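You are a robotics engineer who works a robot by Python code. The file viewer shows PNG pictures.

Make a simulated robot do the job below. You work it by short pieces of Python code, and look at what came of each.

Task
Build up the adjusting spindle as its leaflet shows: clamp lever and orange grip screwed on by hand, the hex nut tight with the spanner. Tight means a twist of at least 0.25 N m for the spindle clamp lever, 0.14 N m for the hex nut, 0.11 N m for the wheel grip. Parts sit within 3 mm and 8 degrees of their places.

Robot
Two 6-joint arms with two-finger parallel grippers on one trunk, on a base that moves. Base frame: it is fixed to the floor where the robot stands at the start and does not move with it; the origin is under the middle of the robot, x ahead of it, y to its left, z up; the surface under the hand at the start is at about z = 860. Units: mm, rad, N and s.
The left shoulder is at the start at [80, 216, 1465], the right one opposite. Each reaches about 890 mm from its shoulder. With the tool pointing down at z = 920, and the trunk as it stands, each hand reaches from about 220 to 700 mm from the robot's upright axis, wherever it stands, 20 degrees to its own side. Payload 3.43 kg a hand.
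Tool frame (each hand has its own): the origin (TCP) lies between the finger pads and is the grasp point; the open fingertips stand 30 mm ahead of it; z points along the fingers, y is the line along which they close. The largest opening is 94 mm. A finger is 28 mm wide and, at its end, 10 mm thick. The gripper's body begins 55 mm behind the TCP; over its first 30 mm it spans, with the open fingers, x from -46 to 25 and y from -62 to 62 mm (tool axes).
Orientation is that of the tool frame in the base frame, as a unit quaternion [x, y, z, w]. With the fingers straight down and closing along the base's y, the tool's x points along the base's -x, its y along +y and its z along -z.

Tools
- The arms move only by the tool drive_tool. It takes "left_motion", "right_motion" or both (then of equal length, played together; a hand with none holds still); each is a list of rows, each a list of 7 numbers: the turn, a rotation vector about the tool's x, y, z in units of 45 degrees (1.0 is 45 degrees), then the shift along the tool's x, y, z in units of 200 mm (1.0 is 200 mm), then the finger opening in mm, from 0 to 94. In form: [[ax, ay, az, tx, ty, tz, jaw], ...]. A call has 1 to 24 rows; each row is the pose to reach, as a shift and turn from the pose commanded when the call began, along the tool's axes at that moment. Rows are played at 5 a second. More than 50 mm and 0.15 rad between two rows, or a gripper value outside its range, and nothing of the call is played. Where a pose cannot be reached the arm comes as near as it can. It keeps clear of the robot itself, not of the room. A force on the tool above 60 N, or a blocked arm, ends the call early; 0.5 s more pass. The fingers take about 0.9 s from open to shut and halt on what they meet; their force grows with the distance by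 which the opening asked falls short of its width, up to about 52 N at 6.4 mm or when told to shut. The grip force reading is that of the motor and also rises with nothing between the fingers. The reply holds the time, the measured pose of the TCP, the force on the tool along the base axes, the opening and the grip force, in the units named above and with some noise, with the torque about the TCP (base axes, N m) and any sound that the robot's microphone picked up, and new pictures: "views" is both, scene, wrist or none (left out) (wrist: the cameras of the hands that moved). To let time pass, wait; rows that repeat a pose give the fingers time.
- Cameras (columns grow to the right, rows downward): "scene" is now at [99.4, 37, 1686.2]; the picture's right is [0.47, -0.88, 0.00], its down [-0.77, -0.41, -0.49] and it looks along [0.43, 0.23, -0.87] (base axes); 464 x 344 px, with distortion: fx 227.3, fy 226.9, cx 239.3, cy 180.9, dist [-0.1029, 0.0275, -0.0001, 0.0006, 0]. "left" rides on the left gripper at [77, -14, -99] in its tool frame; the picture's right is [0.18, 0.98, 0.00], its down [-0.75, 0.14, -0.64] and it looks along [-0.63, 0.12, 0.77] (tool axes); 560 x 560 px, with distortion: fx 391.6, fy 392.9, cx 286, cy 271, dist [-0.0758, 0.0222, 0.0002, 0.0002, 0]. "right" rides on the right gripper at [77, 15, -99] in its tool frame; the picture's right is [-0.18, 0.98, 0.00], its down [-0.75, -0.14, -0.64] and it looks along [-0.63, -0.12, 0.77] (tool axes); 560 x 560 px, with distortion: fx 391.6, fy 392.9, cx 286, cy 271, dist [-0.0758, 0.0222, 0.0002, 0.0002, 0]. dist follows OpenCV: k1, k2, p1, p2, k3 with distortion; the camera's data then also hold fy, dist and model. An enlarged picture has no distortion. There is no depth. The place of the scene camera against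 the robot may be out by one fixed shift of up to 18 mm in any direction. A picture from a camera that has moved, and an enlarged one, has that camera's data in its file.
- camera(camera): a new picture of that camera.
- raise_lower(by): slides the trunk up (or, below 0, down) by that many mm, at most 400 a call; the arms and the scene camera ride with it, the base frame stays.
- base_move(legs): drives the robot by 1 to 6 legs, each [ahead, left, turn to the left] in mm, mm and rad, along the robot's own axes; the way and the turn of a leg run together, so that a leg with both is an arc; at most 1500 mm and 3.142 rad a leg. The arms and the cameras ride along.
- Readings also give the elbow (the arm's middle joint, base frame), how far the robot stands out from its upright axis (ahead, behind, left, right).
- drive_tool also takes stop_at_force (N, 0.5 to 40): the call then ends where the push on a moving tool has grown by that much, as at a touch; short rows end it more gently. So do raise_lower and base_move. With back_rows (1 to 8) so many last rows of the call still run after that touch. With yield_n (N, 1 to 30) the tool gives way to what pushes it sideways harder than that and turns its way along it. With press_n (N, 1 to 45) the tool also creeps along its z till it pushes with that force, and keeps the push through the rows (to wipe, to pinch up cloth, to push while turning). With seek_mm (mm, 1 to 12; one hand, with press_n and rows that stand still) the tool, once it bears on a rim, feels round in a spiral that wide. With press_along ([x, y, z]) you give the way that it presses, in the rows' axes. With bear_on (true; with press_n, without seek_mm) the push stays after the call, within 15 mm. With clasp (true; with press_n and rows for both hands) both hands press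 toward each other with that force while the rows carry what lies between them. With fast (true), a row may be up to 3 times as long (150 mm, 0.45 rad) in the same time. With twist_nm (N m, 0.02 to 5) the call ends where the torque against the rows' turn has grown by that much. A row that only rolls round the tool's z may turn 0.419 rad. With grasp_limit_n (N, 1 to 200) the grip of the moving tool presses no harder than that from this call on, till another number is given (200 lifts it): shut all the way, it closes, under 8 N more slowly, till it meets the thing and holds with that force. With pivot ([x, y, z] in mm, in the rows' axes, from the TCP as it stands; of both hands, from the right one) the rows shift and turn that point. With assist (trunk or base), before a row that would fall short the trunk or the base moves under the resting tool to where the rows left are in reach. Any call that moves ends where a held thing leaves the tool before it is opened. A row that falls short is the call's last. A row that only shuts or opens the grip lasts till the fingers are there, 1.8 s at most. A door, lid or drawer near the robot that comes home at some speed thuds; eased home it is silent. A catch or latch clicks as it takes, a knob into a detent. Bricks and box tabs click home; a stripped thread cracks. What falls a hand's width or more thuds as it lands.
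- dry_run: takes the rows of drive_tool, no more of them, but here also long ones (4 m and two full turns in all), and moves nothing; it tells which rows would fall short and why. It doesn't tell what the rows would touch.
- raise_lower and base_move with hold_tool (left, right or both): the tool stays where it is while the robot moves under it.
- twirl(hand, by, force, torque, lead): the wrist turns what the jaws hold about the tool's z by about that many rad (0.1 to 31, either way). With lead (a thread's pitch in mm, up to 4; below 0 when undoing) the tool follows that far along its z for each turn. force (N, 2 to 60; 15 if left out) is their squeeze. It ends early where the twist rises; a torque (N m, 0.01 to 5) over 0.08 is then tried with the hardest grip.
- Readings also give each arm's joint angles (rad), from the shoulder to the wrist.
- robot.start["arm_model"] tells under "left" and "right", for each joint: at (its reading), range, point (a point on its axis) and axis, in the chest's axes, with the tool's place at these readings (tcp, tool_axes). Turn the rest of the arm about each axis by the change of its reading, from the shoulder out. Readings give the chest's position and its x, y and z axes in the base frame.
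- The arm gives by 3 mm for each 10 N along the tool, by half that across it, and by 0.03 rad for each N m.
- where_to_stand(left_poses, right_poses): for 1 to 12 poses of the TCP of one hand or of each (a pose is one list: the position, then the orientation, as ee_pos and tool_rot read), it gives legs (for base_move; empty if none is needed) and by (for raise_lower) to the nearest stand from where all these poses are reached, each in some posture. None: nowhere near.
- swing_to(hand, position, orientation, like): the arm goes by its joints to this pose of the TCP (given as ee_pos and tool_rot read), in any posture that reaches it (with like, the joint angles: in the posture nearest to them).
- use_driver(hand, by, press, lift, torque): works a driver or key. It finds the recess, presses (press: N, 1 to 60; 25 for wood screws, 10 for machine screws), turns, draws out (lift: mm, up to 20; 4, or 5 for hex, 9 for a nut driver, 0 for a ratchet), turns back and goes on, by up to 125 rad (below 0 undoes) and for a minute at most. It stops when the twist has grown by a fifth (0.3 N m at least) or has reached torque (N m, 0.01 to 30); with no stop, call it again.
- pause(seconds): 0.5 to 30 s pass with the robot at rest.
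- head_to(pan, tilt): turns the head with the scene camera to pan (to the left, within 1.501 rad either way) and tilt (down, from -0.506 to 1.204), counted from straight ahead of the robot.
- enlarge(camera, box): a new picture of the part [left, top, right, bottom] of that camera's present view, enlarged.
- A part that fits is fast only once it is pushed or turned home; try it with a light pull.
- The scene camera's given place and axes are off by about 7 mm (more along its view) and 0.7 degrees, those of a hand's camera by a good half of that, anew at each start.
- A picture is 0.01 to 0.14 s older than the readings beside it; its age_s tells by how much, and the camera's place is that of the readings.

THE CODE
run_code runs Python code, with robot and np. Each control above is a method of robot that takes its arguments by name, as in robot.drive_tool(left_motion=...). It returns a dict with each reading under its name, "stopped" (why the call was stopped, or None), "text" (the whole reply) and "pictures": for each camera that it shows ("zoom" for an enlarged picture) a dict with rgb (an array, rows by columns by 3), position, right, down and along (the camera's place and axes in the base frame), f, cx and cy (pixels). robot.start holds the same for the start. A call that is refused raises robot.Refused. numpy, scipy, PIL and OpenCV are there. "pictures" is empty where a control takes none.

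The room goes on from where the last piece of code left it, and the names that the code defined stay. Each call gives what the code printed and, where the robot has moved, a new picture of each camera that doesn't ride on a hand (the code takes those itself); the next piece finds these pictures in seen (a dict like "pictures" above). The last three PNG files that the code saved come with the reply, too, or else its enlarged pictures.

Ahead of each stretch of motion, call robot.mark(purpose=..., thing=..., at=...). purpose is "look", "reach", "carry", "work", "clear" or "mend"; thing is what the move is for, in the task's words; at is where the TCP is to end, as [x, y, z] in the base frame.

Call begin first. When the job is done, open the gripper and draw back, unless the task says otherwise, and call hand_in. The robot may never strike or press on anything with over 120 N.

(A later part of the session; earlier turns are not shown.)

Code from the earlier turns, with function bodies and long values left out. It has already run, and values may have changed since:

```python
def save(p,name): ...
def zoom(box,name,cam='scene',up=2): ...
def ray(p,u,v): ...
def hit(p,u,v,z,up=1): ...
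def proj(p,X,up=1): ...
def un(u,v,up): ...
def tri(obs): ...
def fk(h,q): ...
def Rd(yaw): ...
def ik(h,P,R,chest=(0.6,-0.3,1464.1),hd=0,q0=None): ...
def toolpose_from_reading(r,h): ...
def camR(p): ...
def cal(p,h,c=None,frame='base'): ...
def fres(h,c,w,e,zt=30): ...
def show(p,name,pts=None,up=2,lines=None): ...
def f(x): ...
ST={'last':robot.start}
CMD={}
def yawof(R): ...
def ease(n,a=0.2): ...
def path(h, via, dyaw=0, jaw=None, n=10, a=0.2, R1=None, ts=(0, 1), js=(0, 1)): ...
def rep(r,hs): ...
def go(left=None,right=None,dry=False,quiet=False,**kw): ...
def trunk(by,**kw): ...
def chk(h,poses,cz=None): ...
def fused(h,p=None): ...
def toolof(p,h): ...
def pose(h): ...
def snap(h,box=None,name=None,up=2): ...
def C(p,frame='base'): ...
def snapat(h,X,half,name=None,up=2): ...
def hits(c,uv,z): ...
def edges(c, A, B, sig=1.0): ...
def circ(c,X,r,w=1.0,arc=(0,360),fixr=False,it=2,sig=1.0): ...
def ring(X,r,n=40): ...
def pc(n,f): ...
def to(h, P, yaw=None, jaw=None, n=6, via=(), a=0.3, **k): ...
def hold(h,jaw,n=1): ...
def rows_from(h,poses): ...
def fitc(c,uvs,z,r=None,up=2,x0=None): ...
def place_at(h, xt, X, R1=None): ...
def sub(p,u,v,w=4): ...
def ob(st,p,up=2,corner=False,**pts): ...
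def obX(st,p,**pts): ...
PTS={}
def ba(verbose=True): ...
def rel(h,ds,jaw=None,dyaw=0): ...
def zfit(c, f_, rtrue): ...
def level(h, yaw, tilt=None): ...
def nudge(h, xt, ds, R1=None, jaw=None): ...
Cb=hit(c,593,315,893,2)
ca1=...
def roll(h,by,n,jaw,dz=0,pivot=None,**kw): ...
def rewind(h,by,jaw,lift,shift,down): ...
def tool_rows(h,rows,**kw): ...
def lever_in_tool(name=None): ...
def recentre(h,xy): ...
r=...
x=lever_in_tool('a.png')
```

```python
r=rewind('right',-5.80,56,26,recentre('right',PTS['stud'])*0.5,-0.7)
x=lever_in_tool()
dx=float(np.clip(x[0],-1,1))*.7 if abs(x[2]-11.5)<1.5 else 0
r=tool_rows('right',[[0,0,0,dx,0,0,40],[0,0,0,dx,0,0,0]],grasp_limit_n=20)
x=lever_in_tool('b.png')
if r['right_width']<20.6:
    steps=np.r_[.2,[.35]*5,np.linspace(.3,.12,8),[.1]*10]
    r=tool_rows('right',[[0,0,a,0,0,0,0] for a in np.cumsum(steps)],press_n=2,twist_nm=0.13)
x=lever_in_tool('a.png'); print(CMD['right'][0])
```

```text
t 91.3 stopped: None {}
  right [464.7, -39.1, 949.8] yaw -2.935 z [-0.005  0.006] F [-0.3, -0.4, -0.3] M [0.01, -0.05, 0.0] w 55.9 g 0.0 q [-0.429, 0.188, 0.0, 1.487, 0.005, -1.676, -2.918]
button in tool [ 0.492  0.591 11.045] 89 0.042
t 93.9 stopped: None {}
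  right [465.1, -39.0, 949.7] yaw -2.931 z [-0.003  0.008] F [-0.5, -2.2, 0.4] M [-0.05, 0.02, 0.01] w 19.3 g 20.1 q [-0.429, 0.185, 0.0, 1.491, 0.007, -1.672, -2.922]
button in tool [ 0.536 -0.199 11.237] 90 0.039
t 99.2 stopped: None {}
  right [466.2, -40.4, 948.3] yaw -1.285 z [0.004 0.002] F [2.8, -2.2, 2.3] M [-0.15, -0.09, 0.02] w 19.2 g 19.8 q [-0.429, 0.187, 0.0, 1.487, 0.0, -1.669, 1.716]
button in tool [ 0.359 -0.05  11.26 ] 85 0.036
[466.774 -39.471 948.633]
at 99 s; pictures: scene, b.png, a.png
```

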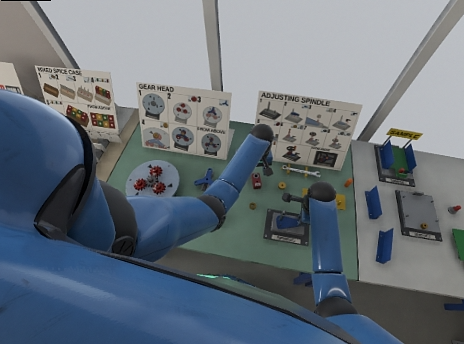

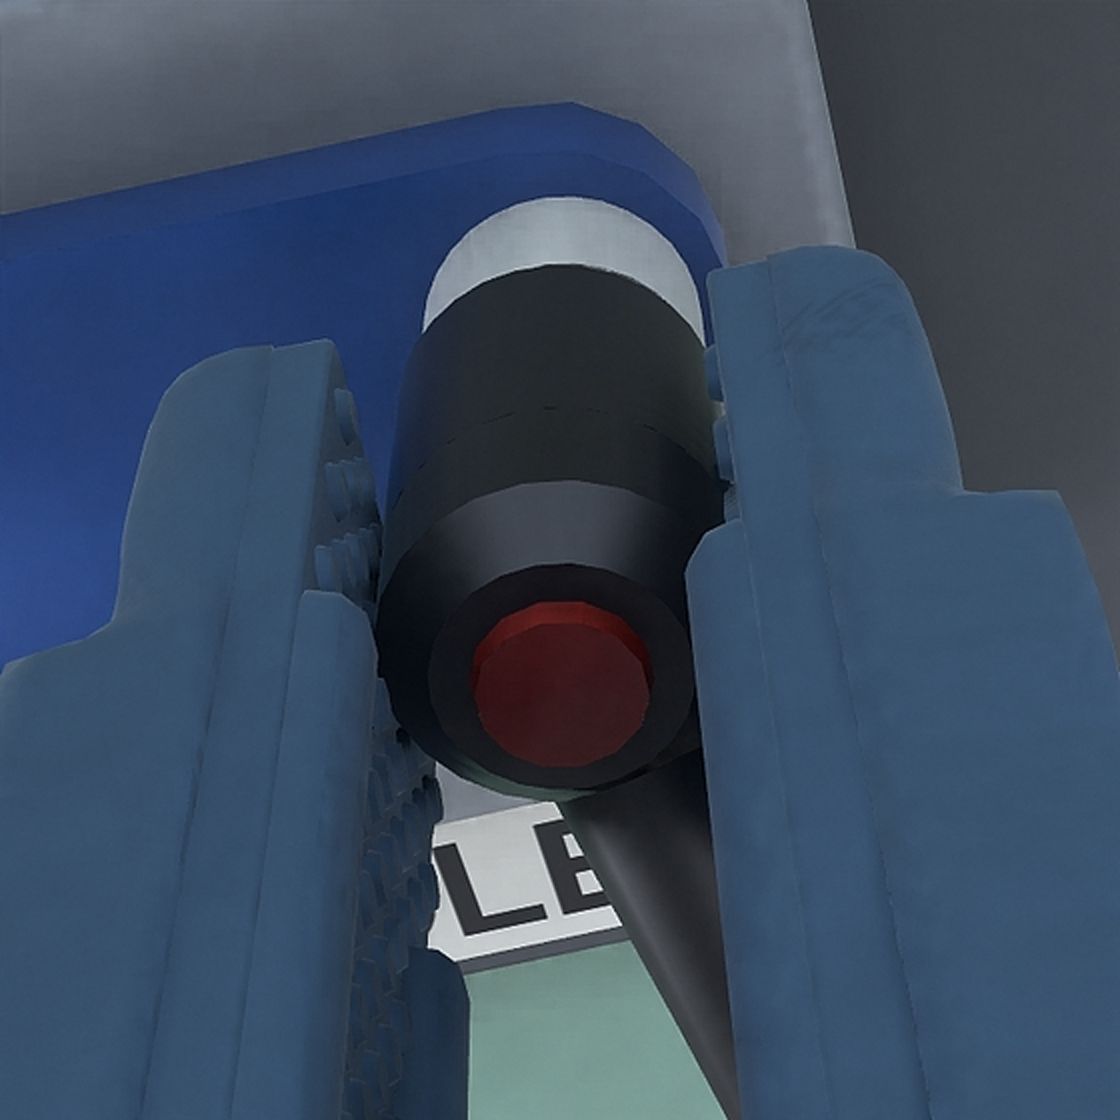

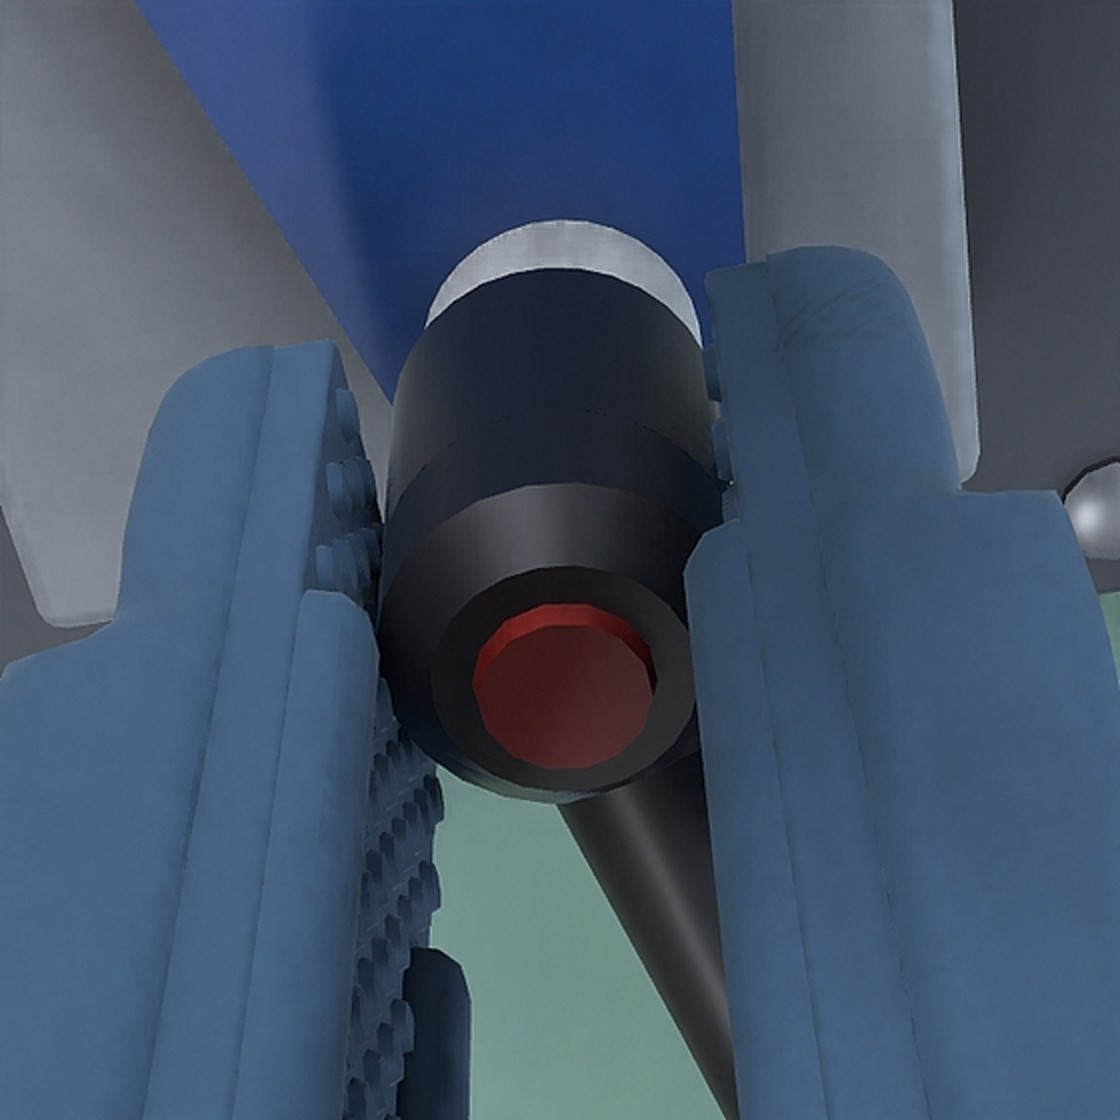

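```python
r=tool_rows('right',[[0,0,a,0,0,0,0] for a in np.linspace(0,1.22,17)[1:]],twist_nm=0.2)
x=lever_in_tool('a.png'); print(CMD['right'][0]); print([l for l in r['text'].split('\n') if not l.startswith(('left','right','chest'))])
```

```text
t 102.6 stopped: None {}
  right [465.0, -37.9, 948.8] yaw -2.499 z [0.004 0.001] F [1.3, -2.9, 1.4] M [0.01, -0.01, 0.03] w 19.2 g 19.8 q [-0.431, 0.183, 0.0, 1.489, 0.0, -1.667, 2.93]
button in tool [ 0.432 -0.072 11.192] 90 0.035
[465.441 -38.298 947.923]
['time_s: 102.6', 'trunk travel left (down, up): [-839.0, 1.0]', 'robot x, y, heading: [-0.3, -3.0, -0.006]', 'stands out: [617.0, 332.0, 305.0, 309.0]', 'head pan, tilt: [0.49, 1.063]']
at 103 s; pictures: scene, a.png
```

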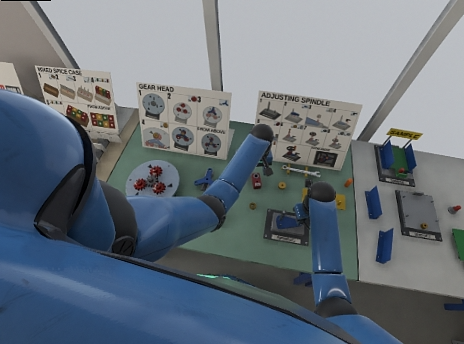

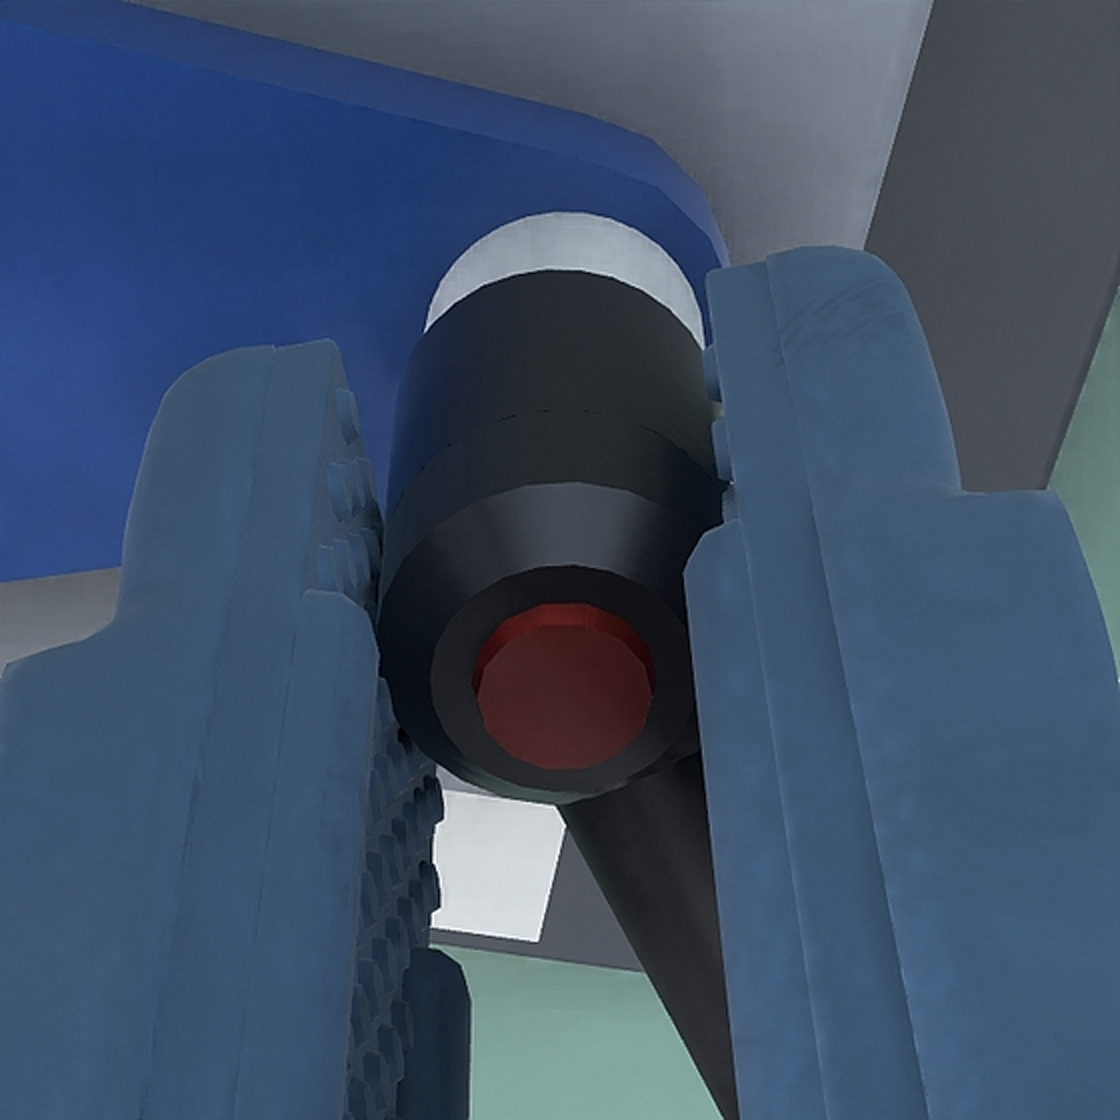

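```python
r=rewind('right',-3.42,40,26,recentre('right',PTS['stud'])*0.5,-0.5)
x=lever_in_tool('b.png')
r=tool_rows('right',[[0,0,0,0,0,0,0]],grasp_limit_n=28)
if r['right_width']<20.6:
    r=tool_rows('right',[[0,0,a,0,0,0.2*a,0] for a in np.linspace(0,2.2,25)[1:]],twist_nm=0.2)
x=lever_in_tool('a.png'); print(CMD['right'][0])
def extra(r): print([l for l in r['text'].split('\n') if not l.startswith(('left','right','chest','trunk','robot x','stands','head'))])
extra(r)
```

```text
t 106.5 stopped: None {}
  right [465.1, -37.5, 948.7] yaw 0.913 z [-0.004  0.003] F [-0.2, 0.1, -0.4] M [-0.01, 0.03, 0.02] w 39.9 g 0.1 q [-0.429, 0.19, 0.0, 1.482, 0.005, -1.674, -0.485]
button in tool [-0.927 -0.544 11.327] 90 0.034
t 108.3 stopped: None {'left_mean force': [0.17, -0.01, -0.07], 'right_mean force': [-0.03, -0.3, 0.28]}
  right [465.3, -38.0, 948.7] yaw 0.911 z [0.005 0.007] F [0.8, -2.0, 1.5] M [-0.04, -0.01, 0.01] w 19.4 g 24.9 q [-0.429, 0.185, 0.0, 1.487, 0.005, -1.667, -0.485]
t 112.1 stopped: stopped in row 14 (right hand): the torque grew by the amount asked; the commanded pose is now the measured one {}
  right [465.4, -38.8, 947.4] yaw -0.295 z [-0.002  0.   ] F [0.5, -1.2, 0.6] M [-0.02, -0.03, -0.22] w 18.9 g 23.0 q [-0.433, 0.19, 0.0, 1.478, 0.0, -1.672, 0.728]
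button in tool [-1.197 -0.14  11.094] 90 0.037
[465.201 -37.99  947.712]
['time_s: 112.1', 'stopped in row 14 (right hand): the torque grew by the amount asked; the commanded pose is now the measured one']
at 112 s; pictures: scene, b.png, a.png
```

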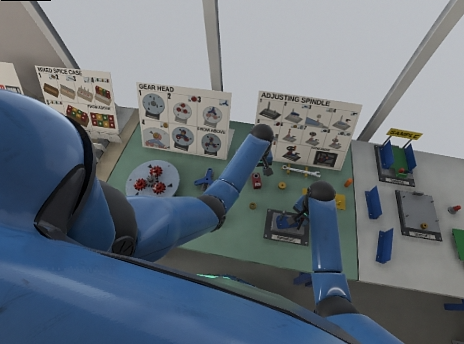

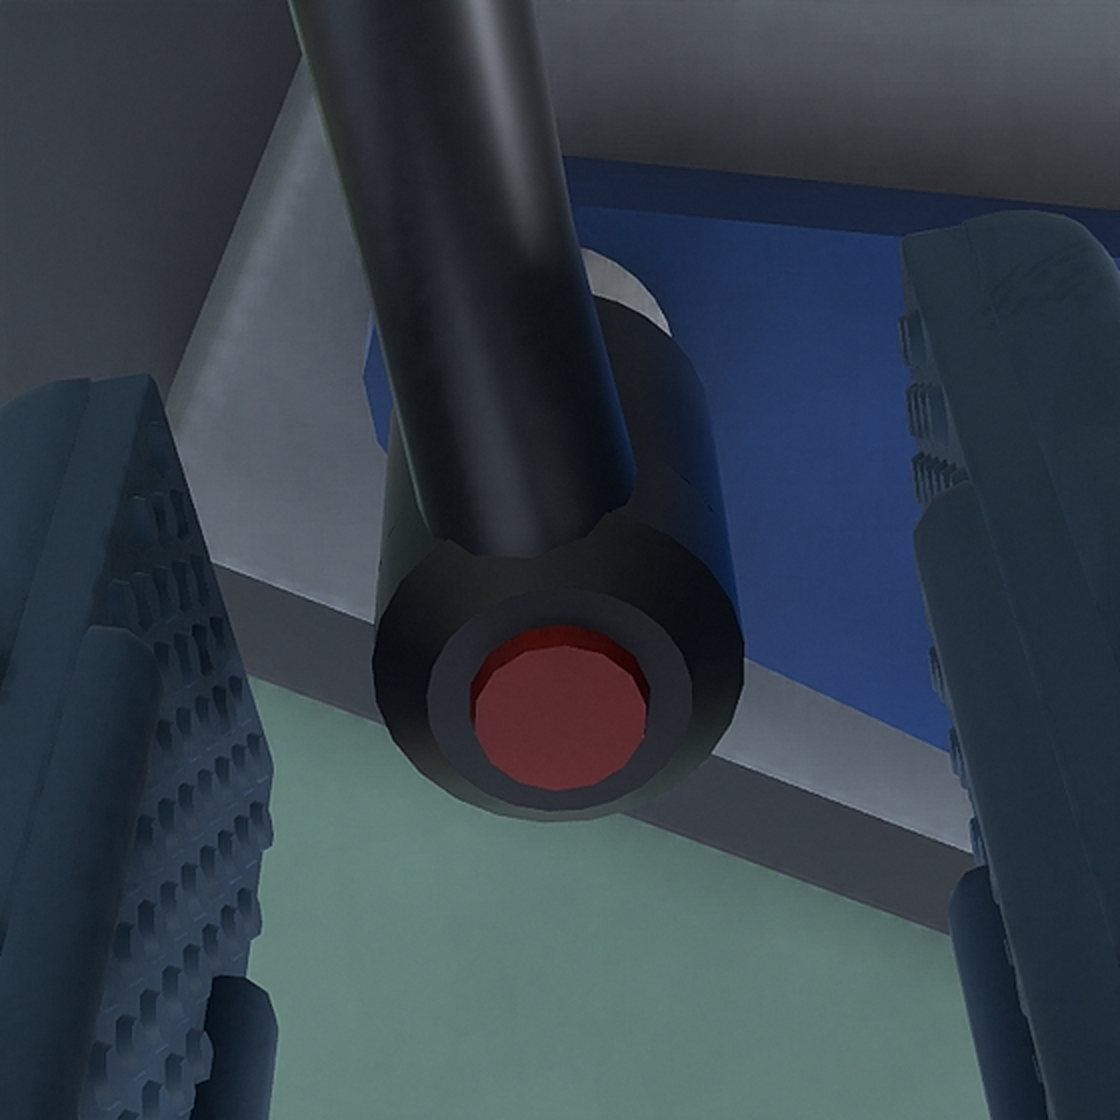

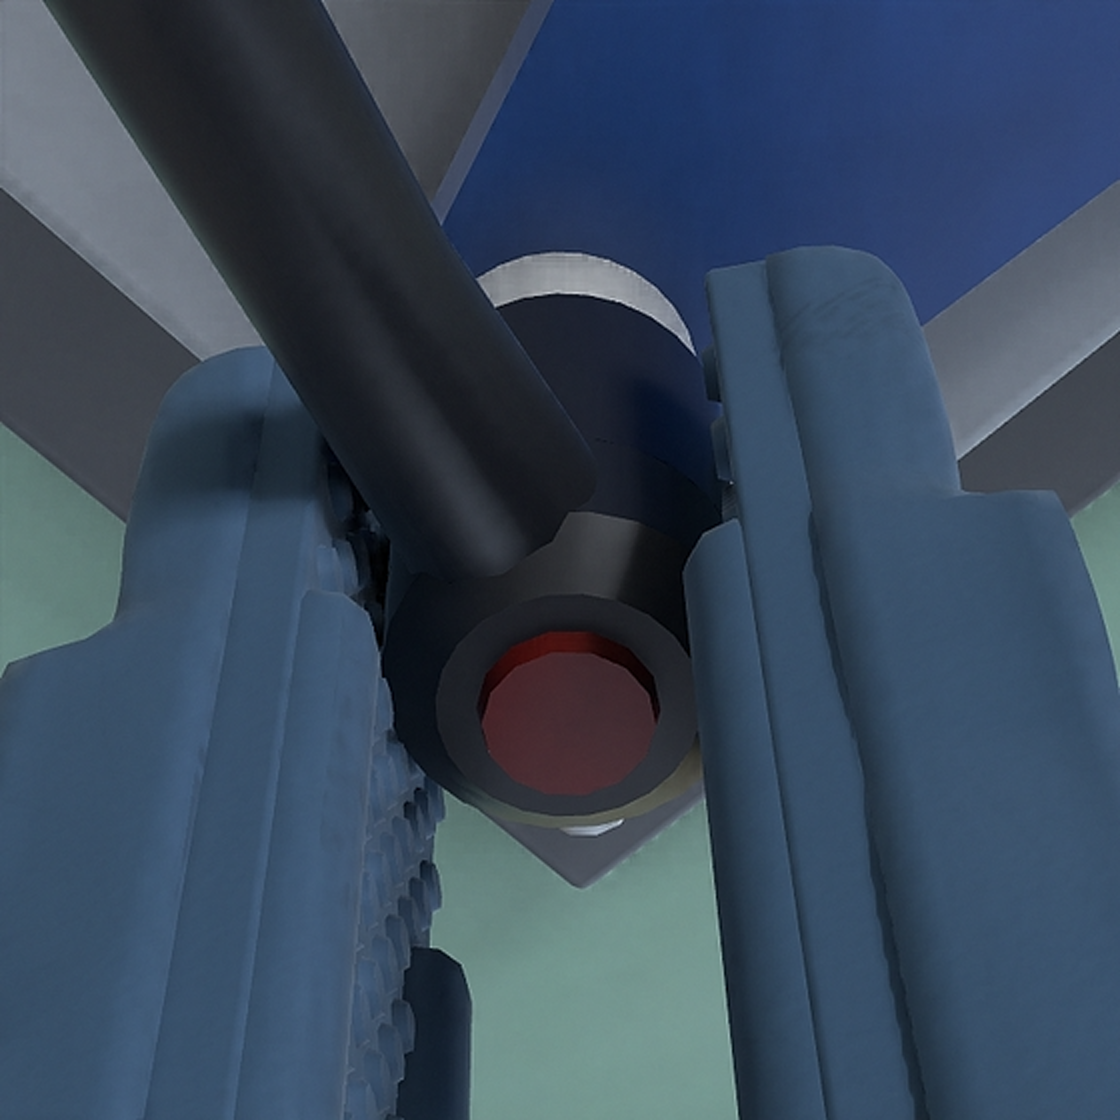

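```python
for k in range(7):
    m=ST['last']['right_moment'][2]
    if m>=0.33: break
    a=0.05 if m<0.15 else 0.035
    r=tool_rows('right',[[0,0,a/2,0,0,0,0],[0,0,a,0,0,0,0]],grasp_limit_n=45); extra(r)
x=lever_in_tool('a.png')
```

```text
t 112.8 stopped: None {}
  right [465.3, -38.8, 947.4] yaw -0.327 z [-0.002 -0.002] F [0.3, -3.4, 0.3] M [0.0, 0.0, 0.25] w 18.5 g 40.3 q [-0.433, 0.19, 0.0, 1.48, 0.0, -1.672, 0.761]
['time_s: 112.8']
t 113.5 stopped: None {}
  right [465.3, -38.7, 947.4] yaw -0.360 z [-0.002 -0.002] F [0.8, -3.5, 0.6] M [-0.01, -0.02, 0.29] w 18.5 g 40.5 q [-0.435, 0.19, 0.0, 1.48, -0.002, -1.672, 0.796]
['time_s: 113.5']
t 114.1 stopped: None {}
  right [465.4, -38.7, 947.4] yaw -0.392 z [-0.004 -0.001] F [0.8, -2.7, -0.3] M [-0.02, -0.04, 0.31] w 18.5 g 40.4 q [-0.435, 0.19, 0.0, 1.48, -0.002, -1.674, 0.827]
['time_s: 114.1']
t 114.8 stopped: None {}
  right [465.5, -38.8, 947.4] yaw -0.436 z [-0.002  0.   ] F [0.2, -3.3, 0.1] M [-0.03, -0.03, 0.26] w 18.5 g 40.9 q [-0.433, 0.192, 0.0, 1.478, -0.002, -1.672, 0.866]
['time_s: 114.8']
t 115.4 stopped: None {}
  right [465.6, -38.8, 947.4] yaw -0.464 z [-0.002 -0.001] F [1.1, -1.8, -0.1] M [-0.01, -0.05, 0.36] w 18.5 g 40.3 q [-0.433, 0.19, 0.0, 1.48, -0.002, -1.672, 0.899]
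['time_s: 115.4']
button in tool [-0.933 -0.122 11.025] 90 0.037
at 115 s; pictures: scene, a.png
```

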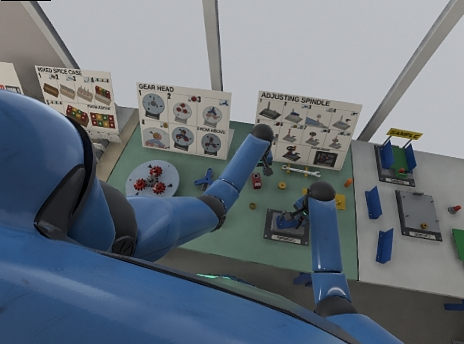

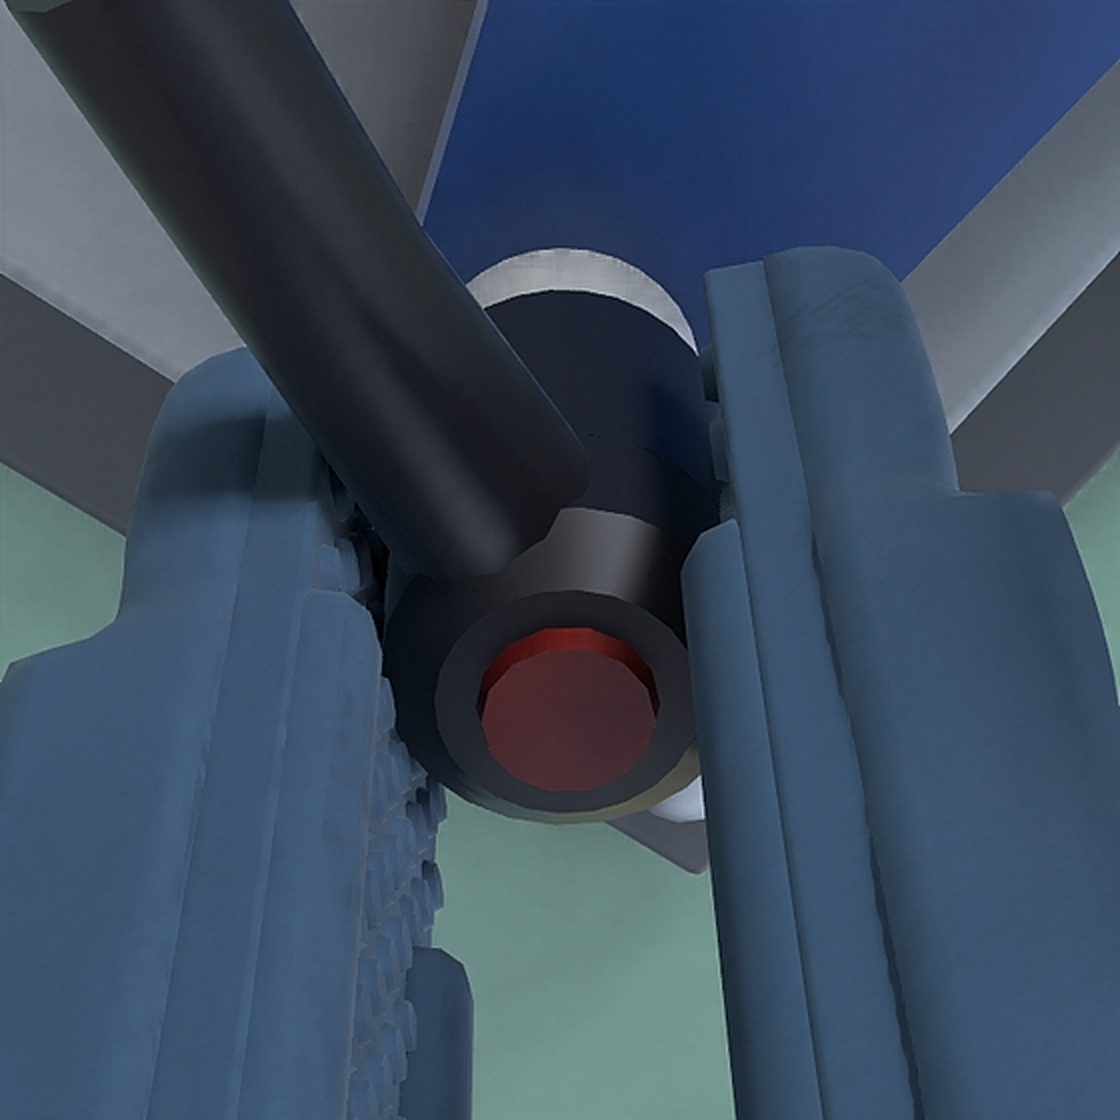

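```python
r=tool_rows('right',[[0,0,.04,0,0,0,0],[0,0,.08,0,0,0,0]]); extra(r)
ca2=snapat('left',Cb-[12,8,0],100); c=C(ca2)
fb=circ(c,hit(C(ca1),498,720,893,2),7.4,.7); pc('big',fb); Xb=zfit(c,fb,7.4); print(Xb); fo_=circ(c,Xb,11,.7); pc('collar',fo_)
for z in (888,890,892):
    fp=circ(c,hit(C(ca1),552,425,z,2),3.5,.6); pc('pin',fp); print(np.linalg.norm((fp['X']-Xb)[:2]),np.degrees(np.arctan2(*(Xb-fp['X'])[[1,0]])))
c=C(ca1); print(hit(c,600,59,860,2),[hit(c,610,146,z,2) for z in (888,890,892)])
```

```text
t 116.1 stopped: None {}
  right [465.7, -38.8, 947.4] yaw -0.540 z [0. 0.] F [0.6, -3.7, -0.2] M [0.03, -0.07, 0.48] w 18.8 g 40.5 q [-0.433, 0.19, 0.0, 1.48, -0.002, -1.672, 0.972]
['time_s: 116.1']
big [578.393 203.945 893.   ] r 7.279 n 90 e 0.025
[579.498 205.024 890.175]
collar [579.488 205.015 890.175] r 11.105 n 90 e 0.023
pin [557.683 189.344 888.   ] r 3.586 n 90 e 0.019
26.865545170289092 35.708209382785036
pin [557.157 188.769 890.   ] r 3.551 n 90 e 0.015
27.6286142902725 36.039763580695016
pin [556.637 188.192 892.   ] r 3.508 n 90 e 0.013
28.3893862916817 36.36238525251807
[539.456 176.889 860.   ] [array([539.23 , 176.762, 888.   ]), array([538.917, 176.34 , 890.   ]), array([538.603, 175.918, 892.   ])]
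at 116 s; pictures: scene, 272_zoom.png
```

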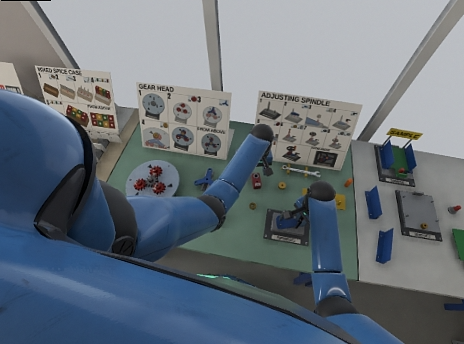

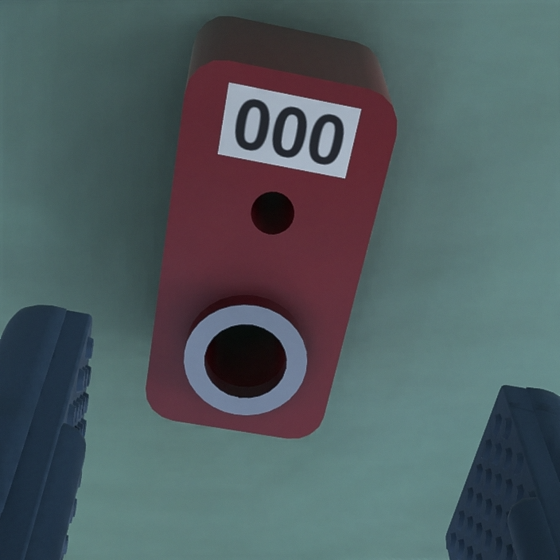

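```python
robot.mark(purpose='clear',thing='spindle clamp lever',at=[500,-55,990])
r=go(right=hold('right',40,1),quiet=True)
c=C(ca2); Xb=hit(c,*proj(c,fb['X'])[0],891.2); yc=np.radians(35.5); G=np.r_[Xb[:2]-8*np.array([np.cos(yc),np.sin(yc)]),905]
obX('l12',ca2,cb=fb['X'],cp=fp['X'])
P0=CMD['right'][0]; W=PTS['wash']
pR=path('right',[P0+[0,0,28],[500,-55,992],[600,-102,975],[W[0],W[1],950]],dyaw=-1.1-yawof(CMD['right'][1]),jaw=38,n=13,a=0.25,ts=(.2,1),R1=Rd(-1.1))
pL=to('left',G,jaw=48,n=13,via=[G+[0,0,25]],R1=level('left',yc),ts=(0,.6))
chk('left',pL);chk('right',pR); d=go(pL,pR,dry=True)
if 'every row' in d['text']:
    robot.mark(purpose='reach',thing='red counter',at=list(map(float,G)))
    r=go(pL,pR); ca3=snapat('left',Xb-[12,8,0],130,'a.png'); wa1=snapat('right',W,140,'b.png'); zf=snapat('scene',[455,0,920],32,'c.png')
    c=C(ca3); P,R=ca3['tool']; f_=circ(c,Xb,7.36,1.5,it=4); pc('big',f_); print(R.T@(f_['X']-P),R[:2,2])
```

```text
left max err 0.0 min margin 0.372 q end [-0.036  0.435  0.     0.988 -0.004 -1.424  0.654]
right max err 0.0 min margin 0.224 q end [-0.177  0.667  0.     0.731 -0.    -1.398  1.277]
every row is in reach
t 120.0 stopped: None {}
  left [573.6, 199.4, 905.1] yaw 0.620 z [ 0.003 -0.003] F [-0.4, 0.6, 0.5] M [0.02, -0.02, 0.02] w 49.2 g 0.1 q [-0.033, 0.431, 0.0, 0.991, 0.0, -1.419, 0.654]
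  right [628.2, -121.1, 950.8] yaw -1.120 z [-0.007  0.004] F [-0.4, 0.9, 0.8] M [-0.02, 0.0, -0.01] w 39.7 g 0.1 q [-0.173, 0.651, 0.0, 0.763, 0.003, -1.419, 1.292]
big [579.531 205.013 891.2  ] r 7.356 n 90 e 0.024
[-7.973  1.711 13.581] [ 0.003 -0.001]
at 120 s; pictures: scene, a.png, b.png, c.png
```

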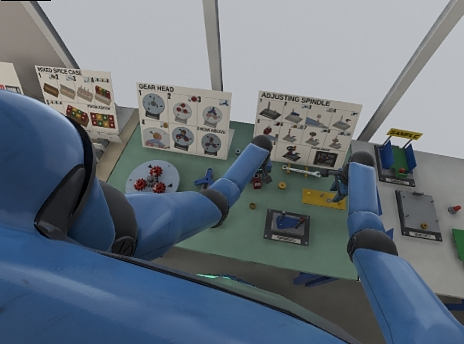

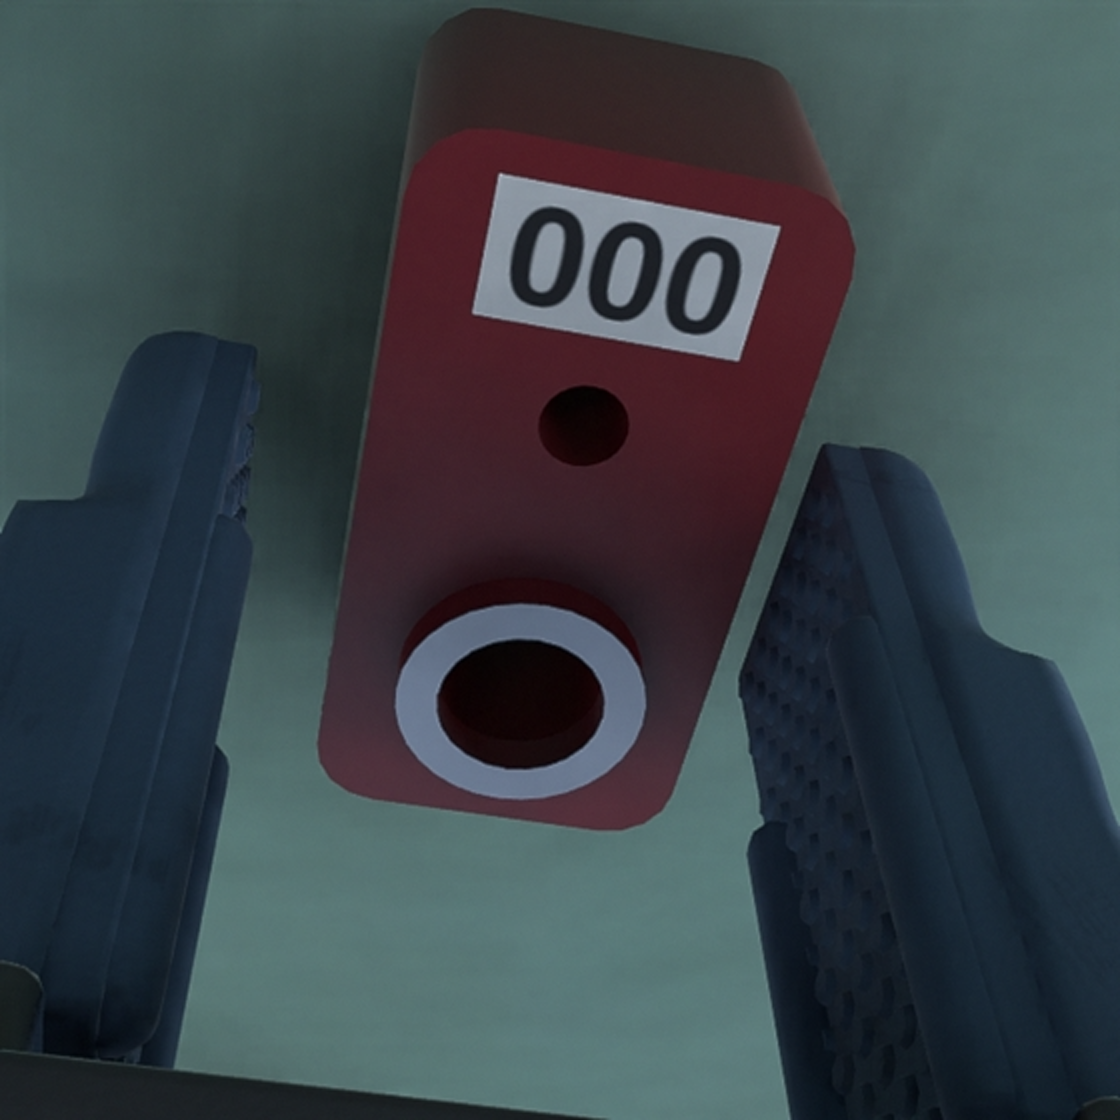

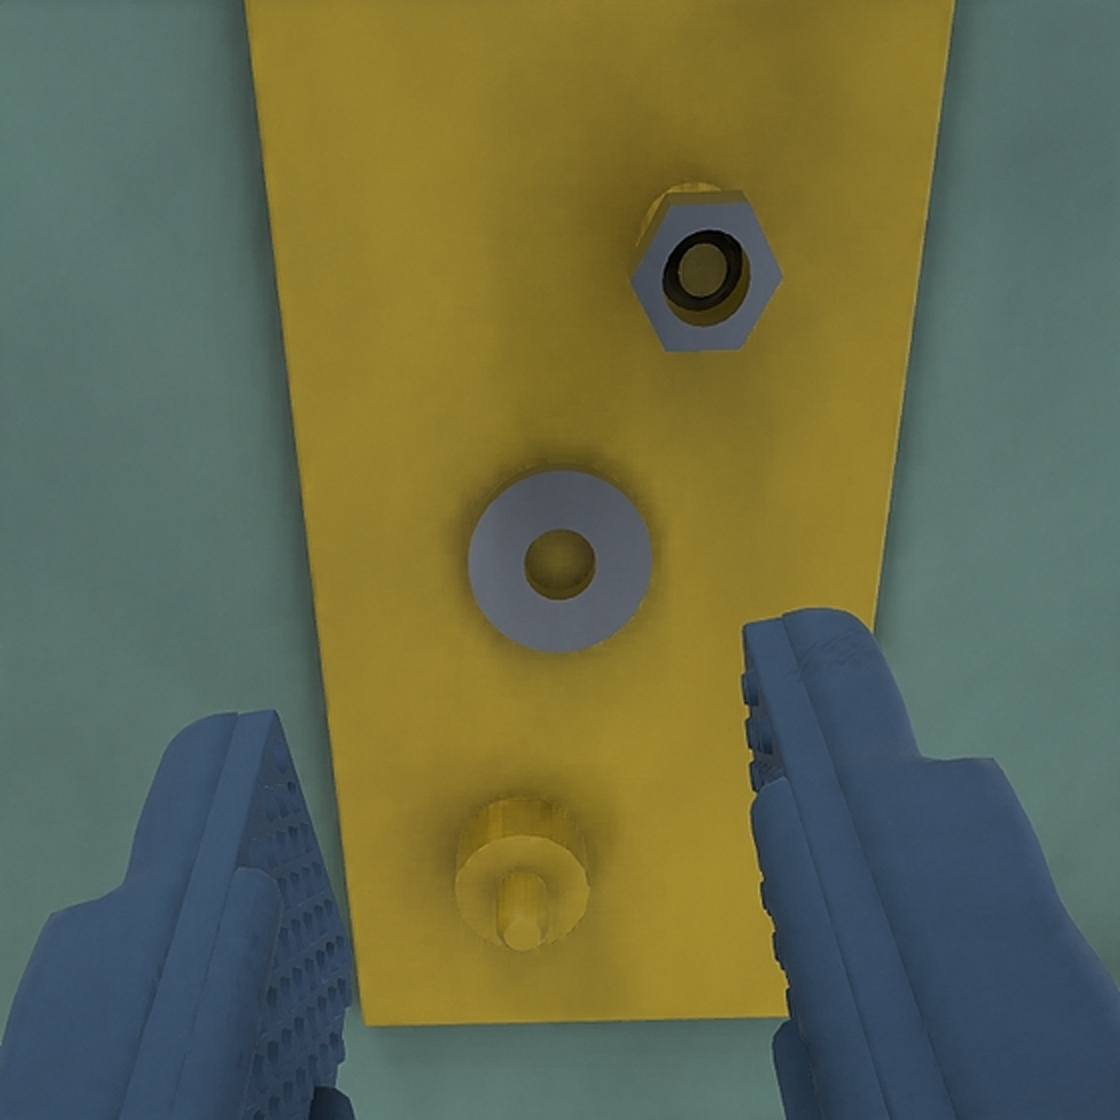

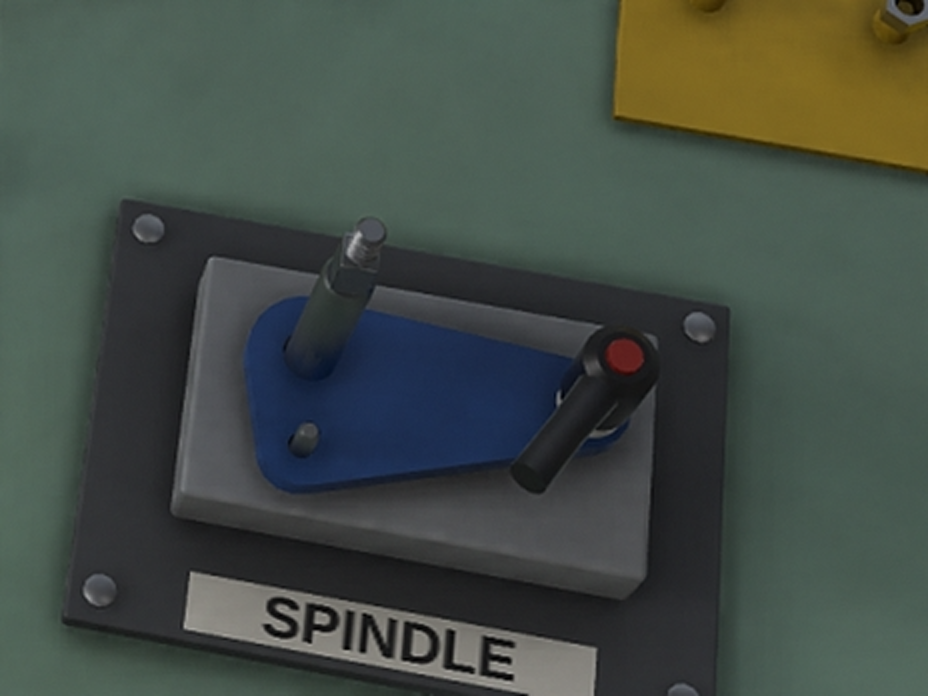

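```python
r=go(left=[(CMD['left'][0]+CMD['left'][1]@[0,1.2,0],CMD['left'][1],j) for j in (40,0)],grasp_limit_n=25)
ca4=snapat('left',Xb-[12,8,0],130); c=C(ca4); P,R=ca4['tool']; f_=circ(c,Xb,7.36,1.5,it=4); pc('big',f_); CT=R.T@(f_['X']-P)
f2=circ(c,P+R@(CT+[26,0,4]),3.6,1,it=3); pc('pin',f2); CP=R.T@(f2['X']-P); print(CT,CP,R[:2,2]); TILT=Rd(yawof(R)).T@R
yw=np.radians(17.1)+np.arctan2(CP[1]-CT[1],CP[0]-CT[0]); CB=CT+[0,0,31.2]
T=PTS['top']+[0,0,7]-Rd(yw)@CB; print(T,np.degrees(yw)); P0=CMD['left'][0]
robot.mark(purpose='carry',thing='red counter',at=[float(T[0]),float(T[1]),942])
pL=path('left',[P0+[-2,-2,40],[525,135,1020],[480,75,1043],T],dyaw=yw-yawof(CMD['left'][1]),n=14,a=0.25,ts=(.15,.9),R1=Rd(yw)); chk('left',pL); d=go(pL,dry=True)
if 'every row' in d['text'] and r['left_width']>28:
    r=go(pL); cb0=snap('left',[0,0,560,560],'a.png'); cb1=snap('left',[0,0,280,280],'b.png'); cb2=snap('left',[280,0,560,280],'c.png')
```

```text
t 121.4 stopped: None {}
  left [571.9, 200.1, 904.1] yaw 0.620 z [ 0.003 -0.003] F [0.0, -0.4, 0.2] M [-0.04, -0.01, -0.01] w 32.7 g 25.5 q [-0.03, 0.429, 0.0, 0.993, 0.0, -1.419, 0.651]
big [579.04  205.011 891.2  ] r 7.354 n 90 e 0.025
pin [557.958 189.729 887.185] r 3.615 n 90 e 0.017
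[-7.774  0.077 13.402] [18.266 -0.085 17.402] [ 0.002 -0.002]
[ 437.071   31.218 1039.721] 16.744125710237597
left max err 0.0 min margin 0.039 q end [-0.478  0.16   0.     1.808  0.    -1.968  0.77 ]
every row is in reach
t 124.5 stopped: None {}
  left [435.5, 31.0, 1039.3] yaw 0.293 z [-0.001 -0.004] F [-1.0, -0.3, -0.5] M [-0.01, -0.04, 0.01] w 32.7 g 25.2 q [-0.478, 0.157, 0.0, 1.81, 0.003, -1.965, 0.773]
at 125 s; pictures: scene, a.png, b.png, c.png
```

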